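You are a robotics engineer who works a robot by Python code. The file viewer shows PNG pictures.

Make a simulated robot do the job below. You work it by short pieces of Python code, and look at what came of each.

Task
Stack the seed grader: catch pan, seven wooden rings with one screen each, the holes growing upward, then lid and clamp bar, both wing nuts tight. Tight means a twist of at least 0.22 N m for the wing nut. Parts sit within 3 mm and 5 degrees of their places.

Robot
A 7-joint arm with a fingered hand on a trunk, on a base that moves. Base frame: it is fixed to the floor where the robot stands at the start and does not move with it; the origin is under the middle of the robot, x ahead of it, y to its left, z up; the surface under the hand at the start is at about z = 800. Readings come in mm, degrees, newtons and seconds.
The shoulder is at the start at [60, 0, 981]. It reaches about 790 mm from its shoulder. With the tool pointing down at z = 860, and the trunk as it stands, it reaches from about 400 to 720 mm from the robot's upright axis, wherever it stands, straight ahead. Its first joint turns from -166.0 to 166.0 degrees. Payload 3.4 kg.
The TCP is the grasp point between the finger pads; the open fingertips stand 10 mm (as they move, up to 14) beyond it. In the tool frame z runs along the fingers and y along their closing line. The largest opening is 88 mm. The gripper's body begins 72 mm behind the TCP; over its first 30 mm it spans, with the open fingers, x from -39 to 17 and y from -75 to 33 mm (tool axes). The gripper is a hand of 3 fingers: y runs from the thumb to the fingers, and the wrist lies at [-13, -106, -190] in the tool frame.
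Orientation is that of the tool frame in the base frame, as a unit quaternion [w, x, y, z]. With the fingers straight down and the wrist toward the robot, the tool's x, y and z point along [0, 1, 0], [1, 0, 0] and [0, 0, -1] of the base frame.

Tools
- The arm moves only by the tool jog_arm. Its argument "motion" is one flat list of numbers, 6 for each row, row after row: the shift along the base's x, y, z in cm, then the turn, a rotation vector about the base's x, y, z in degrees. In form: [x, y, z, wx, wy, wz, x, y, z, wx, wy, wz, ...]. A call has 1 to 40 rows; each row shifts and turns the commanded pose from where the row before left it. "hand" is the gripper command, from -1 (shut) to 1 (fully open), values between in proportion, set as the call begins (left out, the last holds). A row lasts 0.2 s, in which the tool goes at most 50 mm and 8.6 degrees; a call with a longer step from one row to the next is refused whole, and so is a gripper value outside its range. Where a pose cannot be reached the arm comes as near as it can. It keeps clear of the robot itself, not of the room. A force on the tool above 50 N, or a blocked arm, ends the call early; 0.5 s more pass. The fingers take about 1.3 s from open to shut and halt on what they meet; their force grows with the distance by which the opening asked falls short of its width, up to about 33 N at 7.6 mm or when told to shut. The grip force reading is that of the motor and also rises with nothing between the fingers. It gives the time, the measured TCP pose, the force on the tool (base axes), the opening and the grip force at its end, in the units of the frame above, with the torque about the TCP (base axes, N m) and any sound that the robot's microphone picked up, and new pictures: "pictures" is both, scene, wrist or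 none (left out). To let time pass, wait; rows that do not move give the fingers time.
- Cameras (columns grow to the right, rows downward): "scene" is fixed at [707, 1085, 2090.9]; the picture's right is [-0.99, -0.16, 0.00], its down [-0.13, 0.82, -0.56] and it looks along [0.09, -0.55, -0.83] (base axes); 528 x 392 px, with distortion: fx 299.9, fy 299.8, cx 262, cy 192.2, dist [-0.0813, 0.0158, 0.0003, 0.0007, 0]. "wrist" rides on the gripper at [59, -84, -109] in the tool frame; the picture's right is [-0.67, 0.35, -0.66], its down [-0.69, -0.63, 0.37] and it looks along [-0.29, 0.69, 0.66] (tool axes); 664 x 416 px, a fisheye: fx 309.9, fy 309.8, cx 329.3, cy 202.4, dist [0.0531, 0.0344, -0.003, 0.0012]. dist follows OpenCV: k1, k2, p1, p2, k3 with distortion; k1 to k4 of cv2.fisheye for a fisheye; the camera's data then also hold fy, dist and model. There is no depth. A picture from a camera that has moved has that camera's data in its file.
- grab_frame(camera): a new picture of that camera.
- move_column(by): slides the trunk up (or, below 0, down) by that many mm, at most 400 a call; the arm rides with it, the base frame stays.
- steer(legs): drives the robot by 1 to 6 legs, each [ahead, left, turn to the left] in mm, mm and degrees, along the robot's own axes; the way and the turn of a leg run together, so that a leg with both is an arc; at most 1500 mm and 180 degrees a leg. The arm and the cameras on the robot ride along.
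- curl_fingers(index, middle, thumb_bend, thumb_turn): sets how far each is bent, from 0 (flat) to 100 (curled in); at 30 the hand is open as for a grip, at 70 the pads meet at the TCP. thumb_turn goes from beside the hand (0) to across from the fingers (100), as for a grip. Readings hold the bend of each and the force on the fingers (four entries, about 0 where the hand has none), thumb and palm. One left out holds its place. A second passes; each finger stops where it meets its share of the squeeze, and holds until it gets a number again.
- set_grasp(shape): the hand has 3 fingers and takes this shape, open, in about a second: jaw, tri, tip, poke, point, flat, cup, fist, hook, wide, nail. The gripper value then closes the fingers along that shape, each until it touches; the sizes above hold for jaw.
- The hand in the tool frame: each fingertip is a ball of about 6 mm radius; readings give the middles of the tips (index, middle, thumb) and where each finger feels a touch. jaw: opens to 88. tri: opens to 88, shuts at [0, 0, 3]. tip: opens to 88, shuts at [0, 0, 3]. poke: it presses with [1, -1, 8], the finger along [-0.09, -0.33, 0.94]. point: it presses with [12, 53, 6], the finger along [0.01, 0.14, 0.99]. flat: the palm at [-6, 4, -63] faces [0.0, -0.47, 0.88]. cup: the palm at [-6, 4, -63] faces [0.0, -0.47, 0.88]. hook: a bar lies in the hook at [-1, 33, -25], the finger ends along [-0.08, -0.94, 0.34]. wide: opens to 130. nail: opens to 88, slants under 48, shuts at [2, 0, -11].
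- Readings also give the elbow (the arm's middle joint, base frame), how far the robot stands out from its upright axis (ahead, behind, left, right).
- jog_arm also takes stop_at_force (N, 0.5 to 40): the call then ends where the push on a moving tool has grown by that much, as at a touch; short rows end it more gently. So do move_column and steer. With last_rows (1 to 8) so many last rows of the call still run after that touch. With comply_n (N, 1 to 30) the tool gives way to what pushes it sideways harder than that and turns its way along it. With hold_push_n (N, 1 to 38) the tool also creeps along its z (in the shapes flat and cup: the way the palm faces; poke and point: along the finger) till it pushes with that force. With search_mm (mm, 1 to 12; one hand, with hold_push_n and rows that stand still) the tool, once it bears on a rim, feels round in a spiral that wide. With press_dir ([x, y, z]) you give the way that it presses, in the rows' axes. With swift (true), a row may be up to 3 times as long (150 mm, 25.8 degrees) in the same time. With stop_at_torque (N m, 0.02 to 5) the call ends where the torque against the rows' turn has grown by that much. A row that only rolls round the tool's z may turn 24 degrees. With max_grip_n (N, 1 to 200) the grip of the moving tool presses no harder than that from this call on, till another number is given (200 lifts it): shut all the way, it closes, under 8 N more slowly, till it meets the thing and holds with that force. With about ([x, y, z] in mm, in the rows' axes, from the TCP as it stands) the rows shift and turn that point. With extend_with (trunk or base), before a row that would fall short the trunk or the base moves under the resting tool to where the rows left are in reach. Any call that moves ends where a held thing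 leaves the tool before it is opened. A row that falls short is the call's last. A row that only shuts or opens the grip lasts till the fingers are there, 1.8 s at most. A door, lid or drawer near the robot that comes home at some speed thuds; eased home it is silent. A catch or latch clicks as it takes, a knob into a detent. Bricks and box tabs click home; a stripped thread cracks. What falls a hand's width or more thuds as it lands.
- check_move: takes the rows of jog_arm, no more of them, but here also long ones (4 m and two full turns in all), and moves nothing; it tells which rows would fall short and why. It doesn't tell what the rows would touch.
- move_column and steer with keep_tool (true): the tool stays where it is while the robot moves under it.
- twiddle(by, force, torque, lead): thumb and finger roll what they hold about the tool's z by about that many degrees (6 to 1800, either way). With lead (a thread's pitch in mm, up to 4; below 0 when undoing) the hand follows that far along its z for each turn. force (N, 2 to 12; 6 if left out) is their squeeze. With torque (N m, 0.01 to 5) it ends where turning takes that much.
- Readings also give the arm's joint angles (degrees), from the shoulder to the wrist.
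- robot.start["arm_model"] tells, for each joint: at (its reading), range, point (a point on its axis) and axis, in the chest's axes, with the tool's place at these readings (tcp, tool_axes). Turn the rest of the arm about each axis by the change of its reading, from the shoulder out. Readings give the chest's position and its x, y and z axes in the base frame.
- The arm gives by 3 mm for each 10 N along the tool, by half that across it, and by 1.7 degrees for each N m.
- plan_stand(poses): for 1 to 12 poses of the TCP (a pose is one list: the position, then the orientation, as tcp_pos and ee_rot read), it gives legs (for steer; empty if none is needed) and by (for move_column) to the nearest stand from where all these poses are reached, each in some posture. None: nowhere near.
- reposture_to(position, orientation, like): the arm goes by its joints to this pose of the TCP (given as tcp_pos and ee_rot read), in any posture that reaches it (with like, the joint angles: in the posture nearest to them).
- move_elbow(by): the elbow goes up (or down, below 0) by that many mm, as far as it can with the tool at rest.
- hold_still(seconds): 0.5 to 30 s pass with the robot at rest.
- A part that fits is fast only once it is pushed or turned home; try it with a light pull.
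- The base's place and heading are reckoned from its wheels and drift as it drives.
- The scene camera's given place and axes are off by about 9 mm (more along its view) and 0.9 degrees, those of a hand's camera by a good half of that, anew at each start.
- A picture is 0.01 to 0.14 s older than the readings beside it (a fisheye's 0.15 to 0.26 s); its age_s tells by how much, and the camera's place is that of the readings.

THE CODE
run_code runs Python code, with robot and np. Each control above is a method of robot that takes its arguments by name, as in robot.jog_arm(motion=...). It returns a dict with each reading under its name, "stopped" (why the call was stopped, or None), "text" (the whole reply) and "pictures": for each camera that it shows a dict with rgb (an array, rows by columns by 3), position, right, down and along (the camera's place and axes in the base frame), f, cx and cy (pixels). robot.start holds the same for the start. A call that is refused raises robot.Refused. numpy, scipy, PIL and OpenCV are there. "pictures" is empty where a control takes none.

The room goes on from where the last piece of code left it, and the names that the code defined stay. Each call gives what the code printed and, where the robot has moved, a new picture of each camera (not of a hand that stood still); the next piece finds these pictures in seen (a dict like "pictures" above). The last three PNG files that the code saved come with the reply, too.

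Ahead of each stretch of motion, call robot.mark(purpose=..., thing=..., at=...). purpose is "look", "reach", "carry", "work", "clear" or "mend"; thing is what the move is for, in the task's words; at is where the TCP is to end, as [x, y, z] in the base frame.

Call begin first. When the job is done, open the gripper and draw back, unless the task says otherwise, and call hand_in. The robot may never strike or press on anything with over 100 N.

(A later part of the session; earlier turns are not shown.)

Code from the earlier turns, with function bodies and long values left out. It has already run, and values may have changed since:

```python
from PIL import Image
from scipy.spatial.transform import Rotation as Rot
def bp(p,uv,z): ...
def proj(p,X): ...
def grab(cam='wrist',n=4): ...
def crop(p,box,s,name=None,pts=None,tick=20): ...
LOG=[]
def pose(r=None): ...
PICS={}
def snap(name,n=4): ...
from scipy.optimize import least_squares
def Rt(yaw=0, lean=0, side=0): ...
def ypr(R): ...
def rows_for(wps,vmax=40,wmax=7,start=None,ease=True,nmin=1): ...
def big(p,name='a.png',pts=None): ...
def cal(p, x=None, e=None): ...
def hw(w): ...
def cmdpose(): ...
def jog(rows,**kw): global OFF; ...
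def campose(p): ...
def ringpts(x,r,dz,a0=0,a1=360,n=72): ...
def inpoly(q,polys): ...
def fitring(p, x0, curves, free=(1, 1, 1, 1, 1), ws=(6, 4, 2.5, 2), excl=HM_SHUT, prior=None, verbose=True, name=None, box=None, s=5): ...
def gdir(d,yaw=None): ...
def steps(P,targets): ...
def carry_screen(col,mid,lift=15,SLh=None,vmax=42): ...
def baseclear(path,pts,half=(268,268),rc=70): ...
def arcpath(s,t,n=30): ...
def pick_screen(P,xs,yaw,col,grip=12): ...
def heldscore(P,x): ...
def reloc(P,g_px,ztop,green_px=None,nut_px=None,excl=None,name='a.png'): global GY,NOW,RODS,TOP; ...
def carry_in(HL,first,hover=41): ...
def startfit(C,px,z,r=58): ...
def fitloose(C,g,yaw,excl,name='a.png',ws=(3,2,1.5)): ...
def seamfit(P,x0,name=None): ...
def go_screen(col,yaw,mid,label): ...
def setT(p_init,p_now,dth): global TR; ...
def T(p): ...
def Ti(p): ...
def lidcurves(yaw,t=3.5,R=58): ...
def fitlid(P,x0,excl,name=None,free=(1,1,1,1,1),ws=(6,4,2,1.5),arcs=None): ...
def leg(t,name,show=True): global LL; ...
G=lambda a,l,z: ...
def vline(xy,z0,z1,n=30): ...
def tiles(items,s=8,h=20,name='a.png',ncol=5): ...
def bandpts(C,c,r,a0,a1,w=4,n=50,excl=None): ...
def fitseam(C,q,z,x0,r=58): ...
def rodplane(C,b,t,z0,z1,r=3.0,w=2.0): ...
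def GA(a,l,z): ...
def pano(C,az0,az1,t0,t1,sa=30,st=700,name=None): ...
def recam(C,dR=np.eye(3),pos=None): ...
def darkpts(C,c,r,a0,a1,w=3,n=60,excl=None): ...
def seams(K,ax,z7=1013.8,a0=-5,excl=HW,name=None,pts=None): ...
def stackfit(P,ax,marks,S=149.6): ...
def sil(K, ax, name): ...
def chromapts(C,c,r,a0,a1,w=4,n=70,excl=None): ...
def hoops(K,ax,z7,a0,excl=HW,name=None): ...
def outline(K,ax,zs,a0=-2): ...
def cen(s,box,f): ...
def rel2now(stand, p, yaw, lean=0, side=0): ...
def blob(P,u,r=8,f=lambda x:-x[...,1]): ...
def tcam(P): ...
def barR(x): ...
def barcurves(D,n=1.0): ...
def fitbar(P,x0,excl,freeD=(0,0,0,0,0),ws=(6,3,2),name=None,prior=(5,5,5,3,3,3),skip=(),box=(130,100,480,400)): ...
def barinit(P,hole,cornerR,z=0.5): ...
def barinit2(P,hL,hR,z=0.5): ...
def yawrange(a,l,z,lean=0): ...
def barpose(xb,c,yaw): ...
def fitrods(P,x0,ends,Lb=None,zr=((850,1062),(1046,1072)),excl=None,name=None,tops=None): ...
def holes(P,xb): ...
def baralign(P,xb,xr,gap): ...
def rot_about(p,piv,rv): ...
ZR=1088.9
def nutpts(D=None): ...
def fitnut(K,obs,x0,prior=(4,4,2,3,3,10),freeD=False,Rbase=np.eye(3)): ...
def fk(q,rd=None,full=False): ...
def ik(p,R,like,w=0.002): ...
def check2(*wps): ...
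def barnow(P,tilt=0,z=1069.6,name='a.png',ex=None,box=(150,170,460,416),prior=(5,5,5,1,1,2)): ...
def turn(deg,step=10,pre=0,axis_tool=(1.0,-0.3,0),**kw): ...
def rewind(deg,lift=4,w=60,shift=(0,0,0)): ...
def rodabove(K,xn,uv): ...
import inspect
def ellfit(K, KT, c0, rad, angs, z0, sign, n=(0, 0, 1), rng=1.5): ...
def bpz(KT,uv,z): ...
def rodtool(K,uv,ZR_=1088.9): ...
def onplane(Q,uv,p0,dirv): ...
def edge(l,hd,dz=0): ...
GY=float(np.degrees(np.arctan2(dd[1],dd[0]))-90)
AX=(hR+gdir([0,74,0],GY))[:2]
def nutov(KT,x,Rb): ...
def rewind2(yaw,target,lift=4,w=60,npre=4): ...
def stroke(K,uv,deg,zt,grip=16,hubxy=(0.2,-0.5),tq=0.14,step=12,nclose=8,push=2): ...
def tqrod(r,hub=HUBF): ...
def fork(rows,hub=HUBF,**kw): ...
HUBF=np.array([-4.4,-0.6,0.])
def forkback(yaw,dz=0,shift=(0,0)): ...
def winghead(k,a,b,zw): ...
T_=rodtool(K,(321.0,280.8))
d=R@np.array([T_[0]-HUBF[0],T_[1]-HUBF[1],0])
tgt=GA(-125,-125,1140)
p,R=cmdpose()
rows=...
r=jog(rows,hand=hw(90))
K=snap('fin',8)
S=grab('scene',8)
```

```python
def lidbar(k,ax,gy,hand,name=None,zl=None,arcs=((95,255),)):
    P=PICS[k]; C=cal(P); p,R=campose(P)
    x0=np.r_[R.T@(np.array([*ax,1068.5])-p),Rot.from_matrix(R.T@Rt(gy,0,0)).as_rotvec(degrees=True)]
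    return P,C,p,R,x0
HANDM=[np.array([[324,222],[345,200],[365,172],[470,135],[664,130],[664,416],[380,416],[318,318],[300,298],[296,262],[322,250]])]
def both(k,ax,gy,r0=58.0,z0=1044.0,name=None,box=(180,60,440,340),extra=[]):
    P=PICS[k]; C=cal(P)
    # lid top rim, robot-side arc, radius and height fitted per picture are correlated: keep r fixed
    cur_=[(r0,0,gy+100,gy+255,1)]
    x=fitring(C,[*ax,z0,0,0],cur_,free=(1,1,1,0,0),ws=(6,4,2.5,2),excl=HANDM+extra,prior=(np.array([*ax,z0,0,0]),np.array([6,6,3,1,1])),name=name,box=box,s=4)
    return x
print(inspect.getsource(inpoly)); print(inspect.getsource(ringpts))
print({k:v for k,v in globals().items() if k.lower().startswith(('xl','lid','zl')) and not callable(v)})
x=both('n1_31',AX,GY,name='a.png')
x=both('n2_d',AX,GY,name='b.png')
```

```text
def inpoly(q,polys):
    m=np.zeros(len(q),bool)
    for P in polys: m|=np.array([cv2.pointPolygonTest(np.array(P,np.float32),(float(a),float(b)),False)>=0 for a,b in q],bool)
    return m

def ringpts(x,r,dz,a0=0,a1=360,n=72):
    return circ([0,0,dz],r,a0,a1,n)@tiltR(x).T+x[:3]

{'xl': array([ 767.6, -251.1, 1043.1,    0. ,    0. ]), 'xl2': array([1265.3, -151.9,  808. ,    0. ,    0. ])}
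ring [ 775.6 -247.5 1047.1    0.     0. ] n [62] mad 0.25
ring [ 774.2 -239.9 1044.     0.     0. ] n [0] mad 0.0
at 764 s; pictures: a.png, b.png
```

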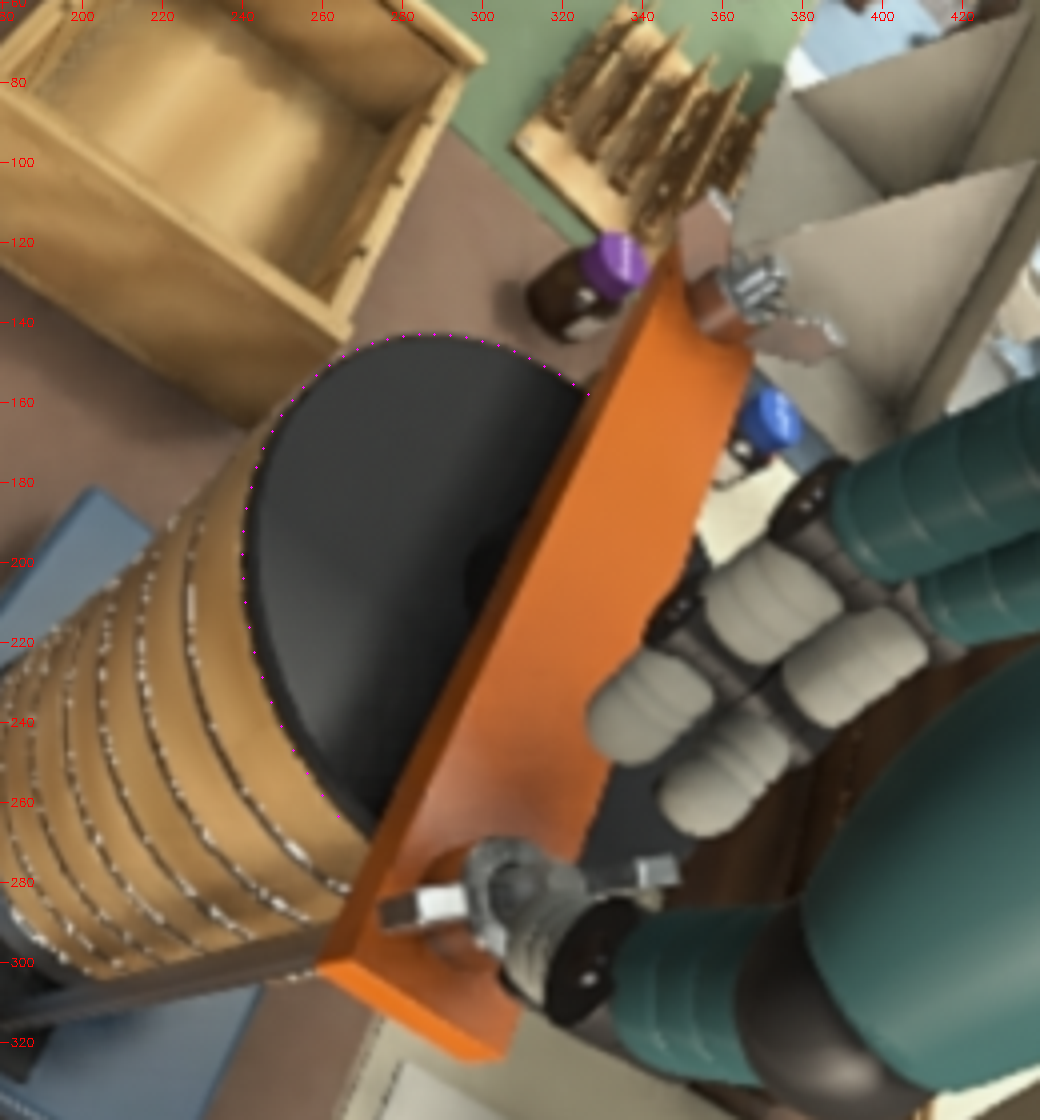

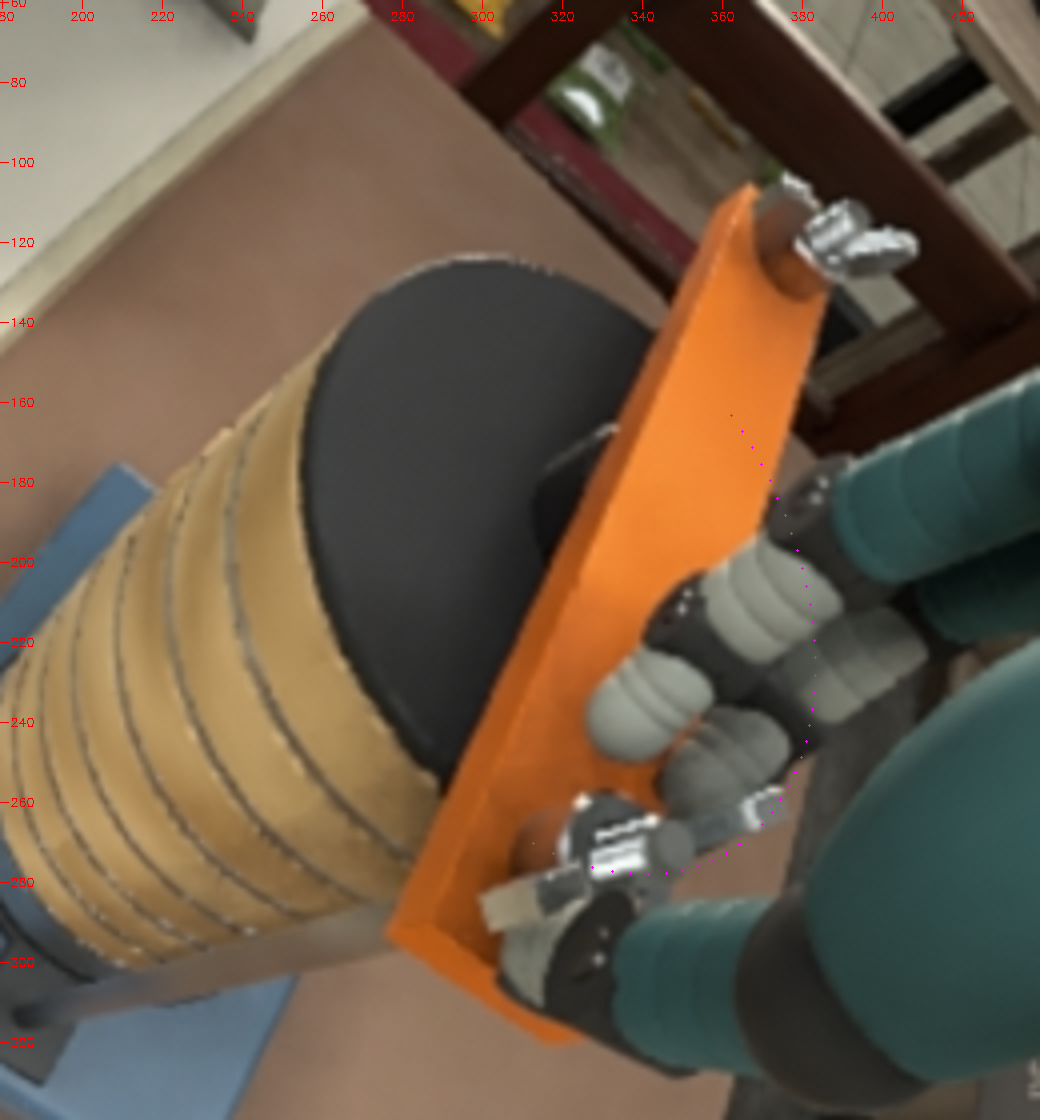

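```python
tiles([('n1_13',(373,86)),('n1_28',(364,85)),('n1_32',(345,70)),('n1_31',(372,128)),('n2y',(410,128)),('n2_b',(391,115)),('n2_d',(392,114)),('fin',(356,97))],s=10,h=16,ncol=4,name='a.png')
tiles([('n1_13',(350,261)),('n1_28',(350,269)),('n1_32',(355,272)),('n1_31',(321,281)),('n2y',(352,266)),('n2_b',(346,274)),('n2_d',(348,271)),('fin',(386,226))],s=10,h=16,ncol=4,name='b.png')
```

```text
at 764 s; pictures: a.png, b.png
```

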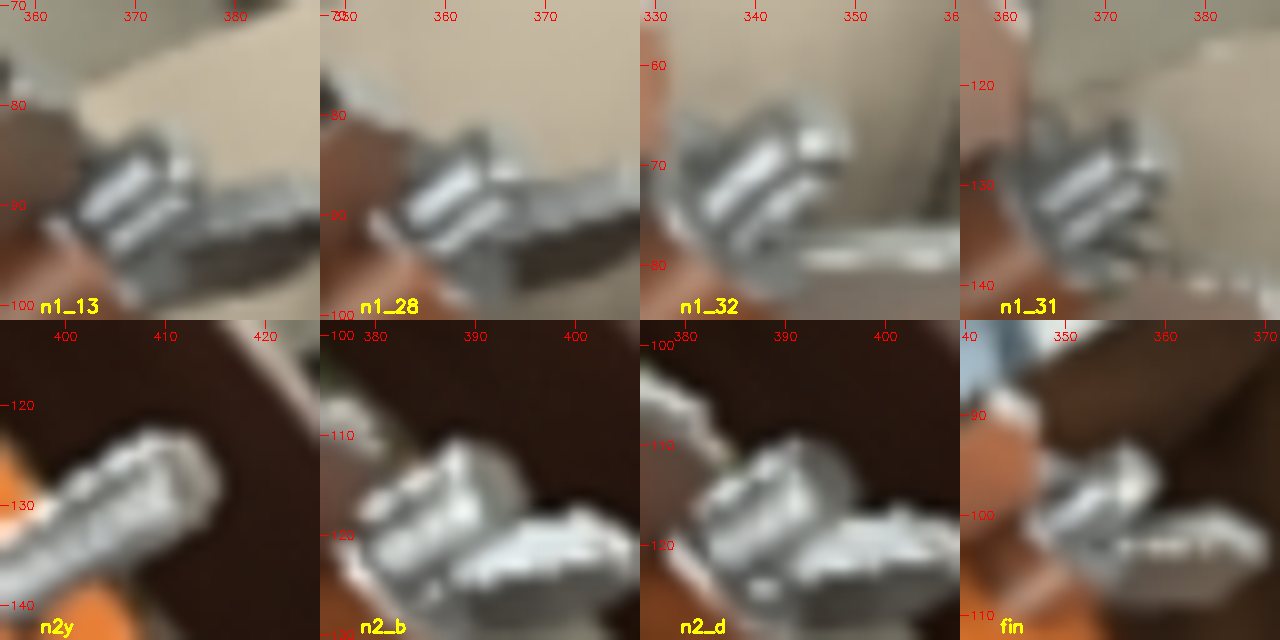

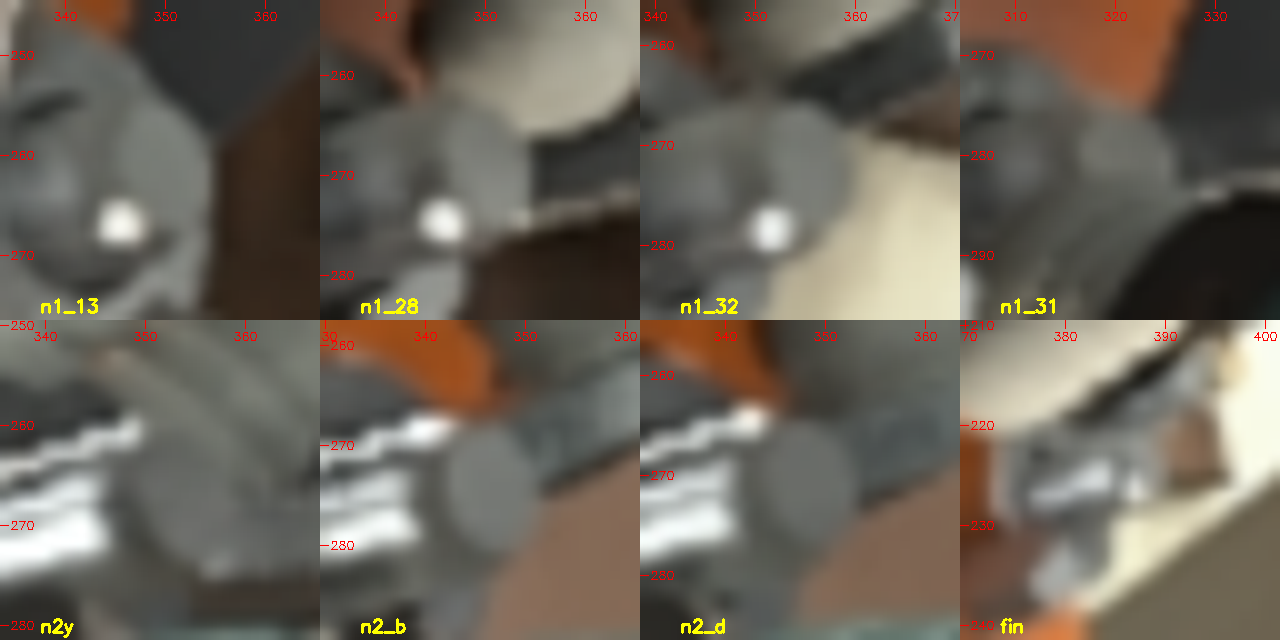

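```python
marks={'n1_13':((350.0,261.5),(374.3,85.3),1),'n1_28':((350.0,268.8),(365.2,84.8),1),'n1_32':((355.2,272.3),(346.8,66.5),1),'n1_31':((321.2,281.0),(374.4,126.3),1),
       'n2y':((353.3,266.3),(412.3,126.3),-1),'n2_b':((346.7,274.3),(392.2,114.5),-1),'n2_d':((348.4,270.6),(393.6,113.3),-1)}
def rodframe(k):
    un,uf,s=marks[k]; C=cal(PICS[k]); S_=149.0
    # pose of the rod pair: tips level, 149 apart; unknown x,y,z,heading
    Pn=bp(C,un,ZR); Pf=bp(C,uf,ZR); h0=np.arctan2(*(Pf-Pn)[[1,0]])
    def f(y): return np.r_[proj(C,y[:3])-un,proj(C,y[:3]+S_*np.array([np.cos(y[3]),np.sin(y[3]),0]))-uf,(y[2]-ZR)*.4]
    y=least_squares(f,np.r_[Pn,h0]).x; e=np.array([np.cos(y[3]),np.sin(y[3]),0]); mid=y[:3]+e*S_/2
    return C,mid,np.degrees(y[3])-90*s,s
res={}
for k in marks:
    C,mid,gy,s=rodframe(k); zl=mid[2]-44.9; v=mid[:2]-C['position'][:2]; hv=np.degrees(np.arctan2(v[1],v[0]))
    cv=[(58.0,0,hv+5,hv+75,1),(58.0,-3.5,hv+100,hv+160,1)]
    x=fitring(C,[mid[0],mid[1],zl,0,0],cv,free=(1,1,0,0,0),ws=(6,4,2.5,2),excl=HANDM,verbose=False,name={'n1_32':'a.png','n2_d':'b.png'}.get(k),box=(200,60,440,330),s=4)
    off=gdir([*(x[:2]-mid[:2]),0],-gy)[:2]; print(k,'mid',mid.round(1),'gy',round(gy,1),'lid offset (ahead,left)',off.round(1))
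```

```text
n1_13 mid [ 775.3 -237.1 1086.6] gy 9.0 lid offset (ahead,left) [-0.3 -2.3]
n1_28 mid [ 775.6 -237.3 1085.3] gy 8.9 lid offset (ahead,left) [-0. -2.]
n1_32 mid [ 773.5 -238.  1087.6] gy 9.1 lid offset (ahead,left) [ 0.1 -3.2]
n1_31 mid [ 774.7 -238.9 1087.5] gy 8.7 lid offset (ahead,left) [ 0.8 -3.3]
n2y mid [ 765.5 -250.3 1086.9] gy 7.9 lid offset (ahead,left) [ 0.7 -0.2]
n2_b mid [ 772.6 -239.3 1087.8] gy 8.3 lid offset (ahead,left) [ 1.2 -0.2]
n2_d mid [ 773.  -242.  1086.9] gy 8.8 lid offset (ahead,left) [ 1.8 -0. ]
at 764 s; pictures: a.png, b.png
```

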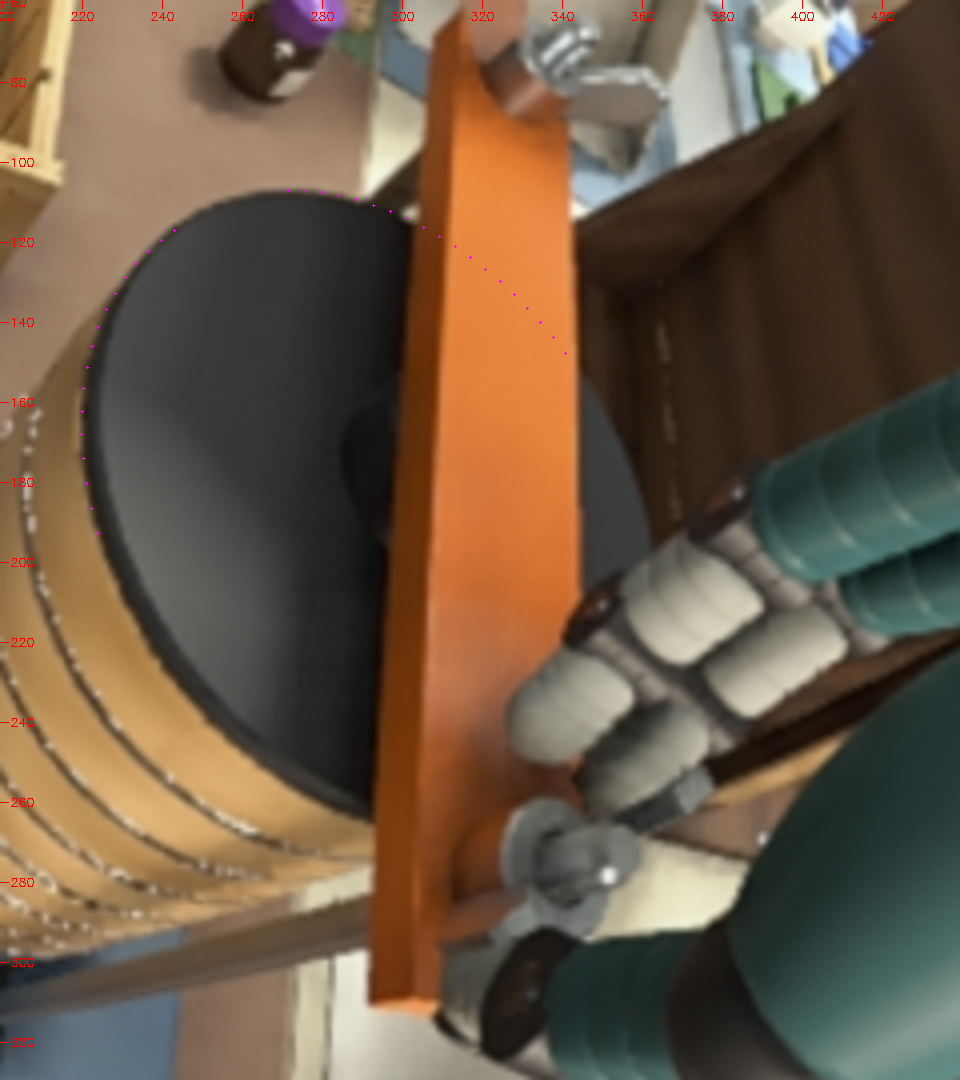

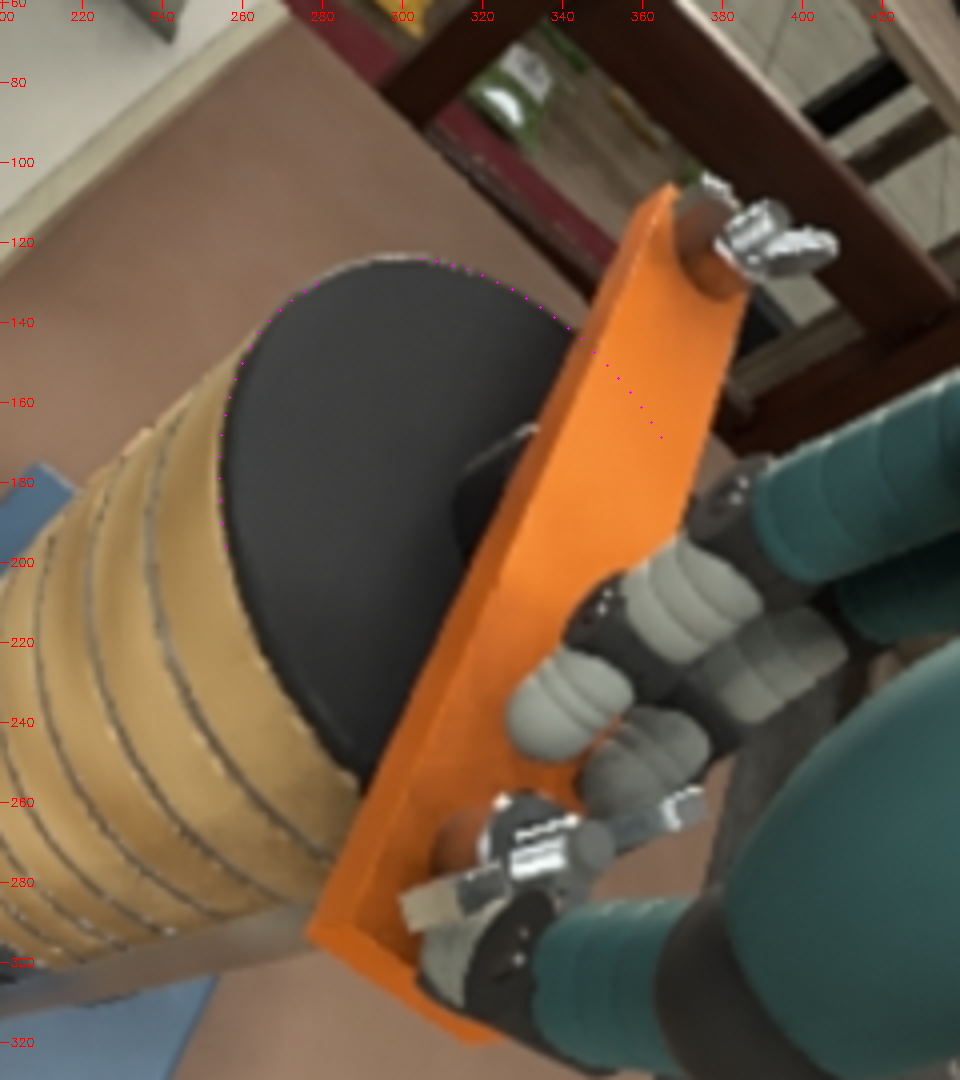

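```python
S0=robot.start['pictures']['scene']
a=crop(S0,(90,50,390,380),3,tick=0); b=crop(S,(90,50,390,380),3,tick=0)
Image.fromarray(np.hstack([a,b])).save('a.png')
print([l for l in (x.get('text','') for x in LOG[-60:]) if any(w in l.lower() for w in ('crack','thud','click','sound','heard'))][-5:])
```

```text
[]
at 764 s; pictures: a.png
```

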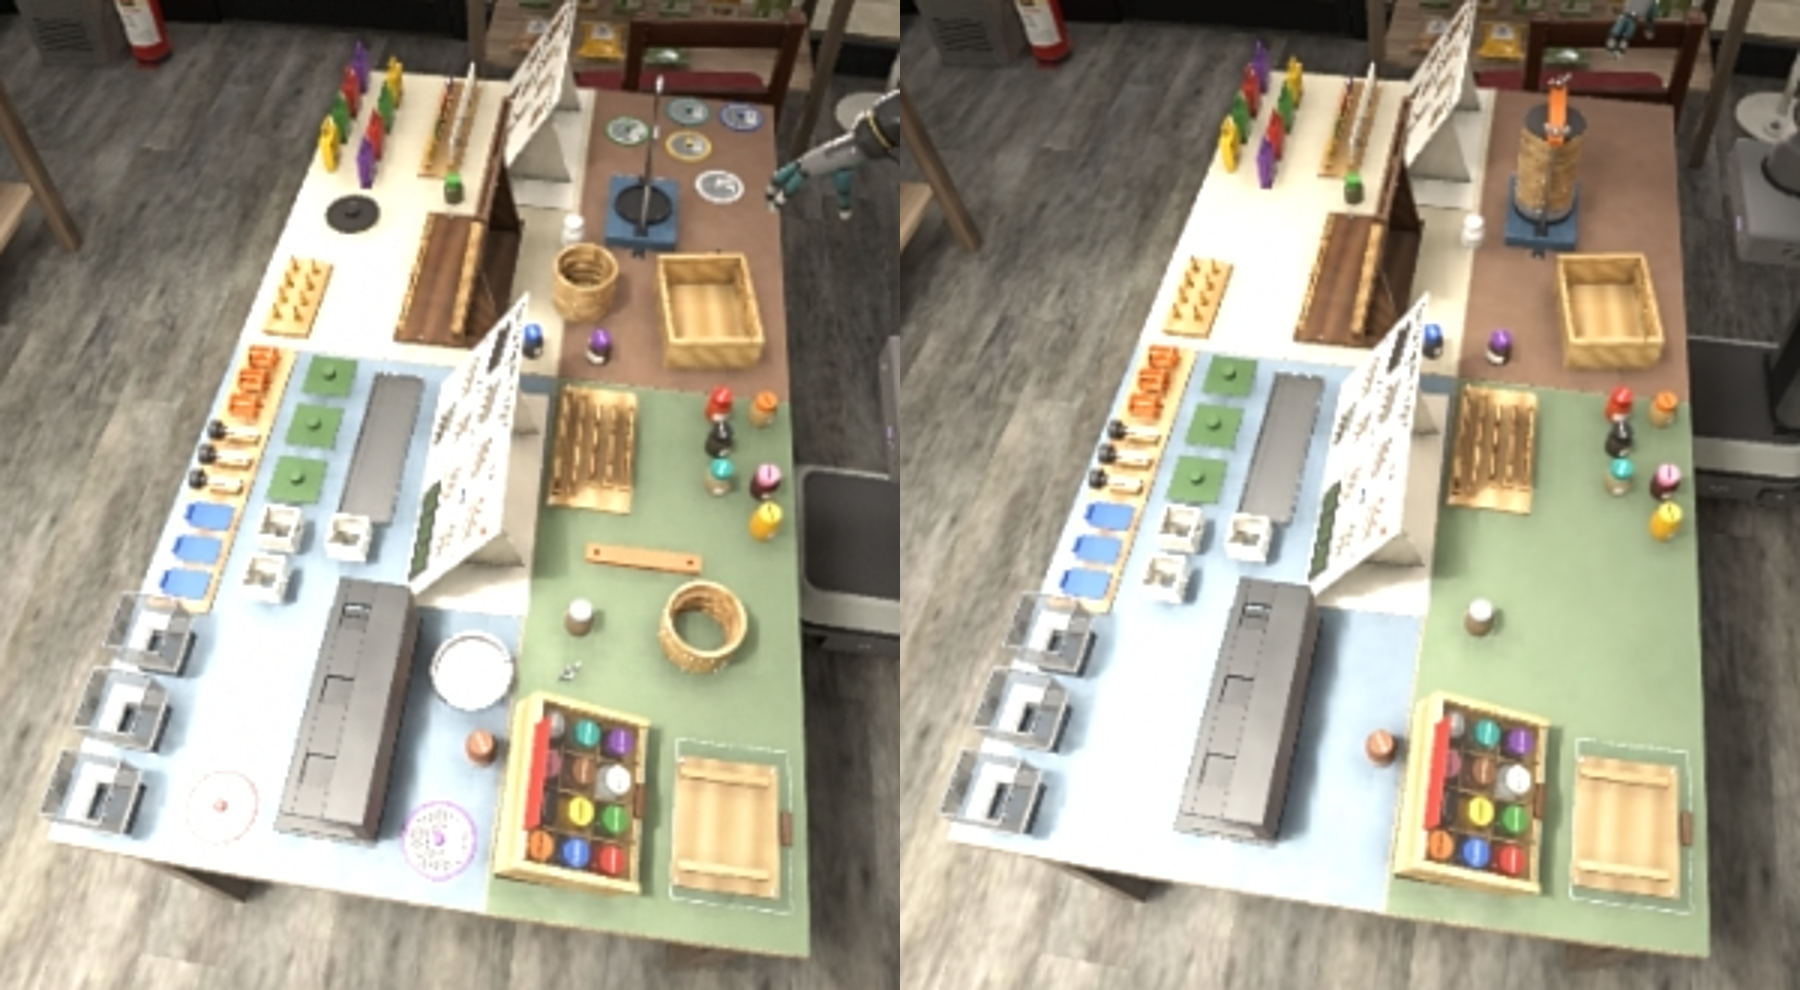

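Request:
hand_in()

```text
Handed in.
```

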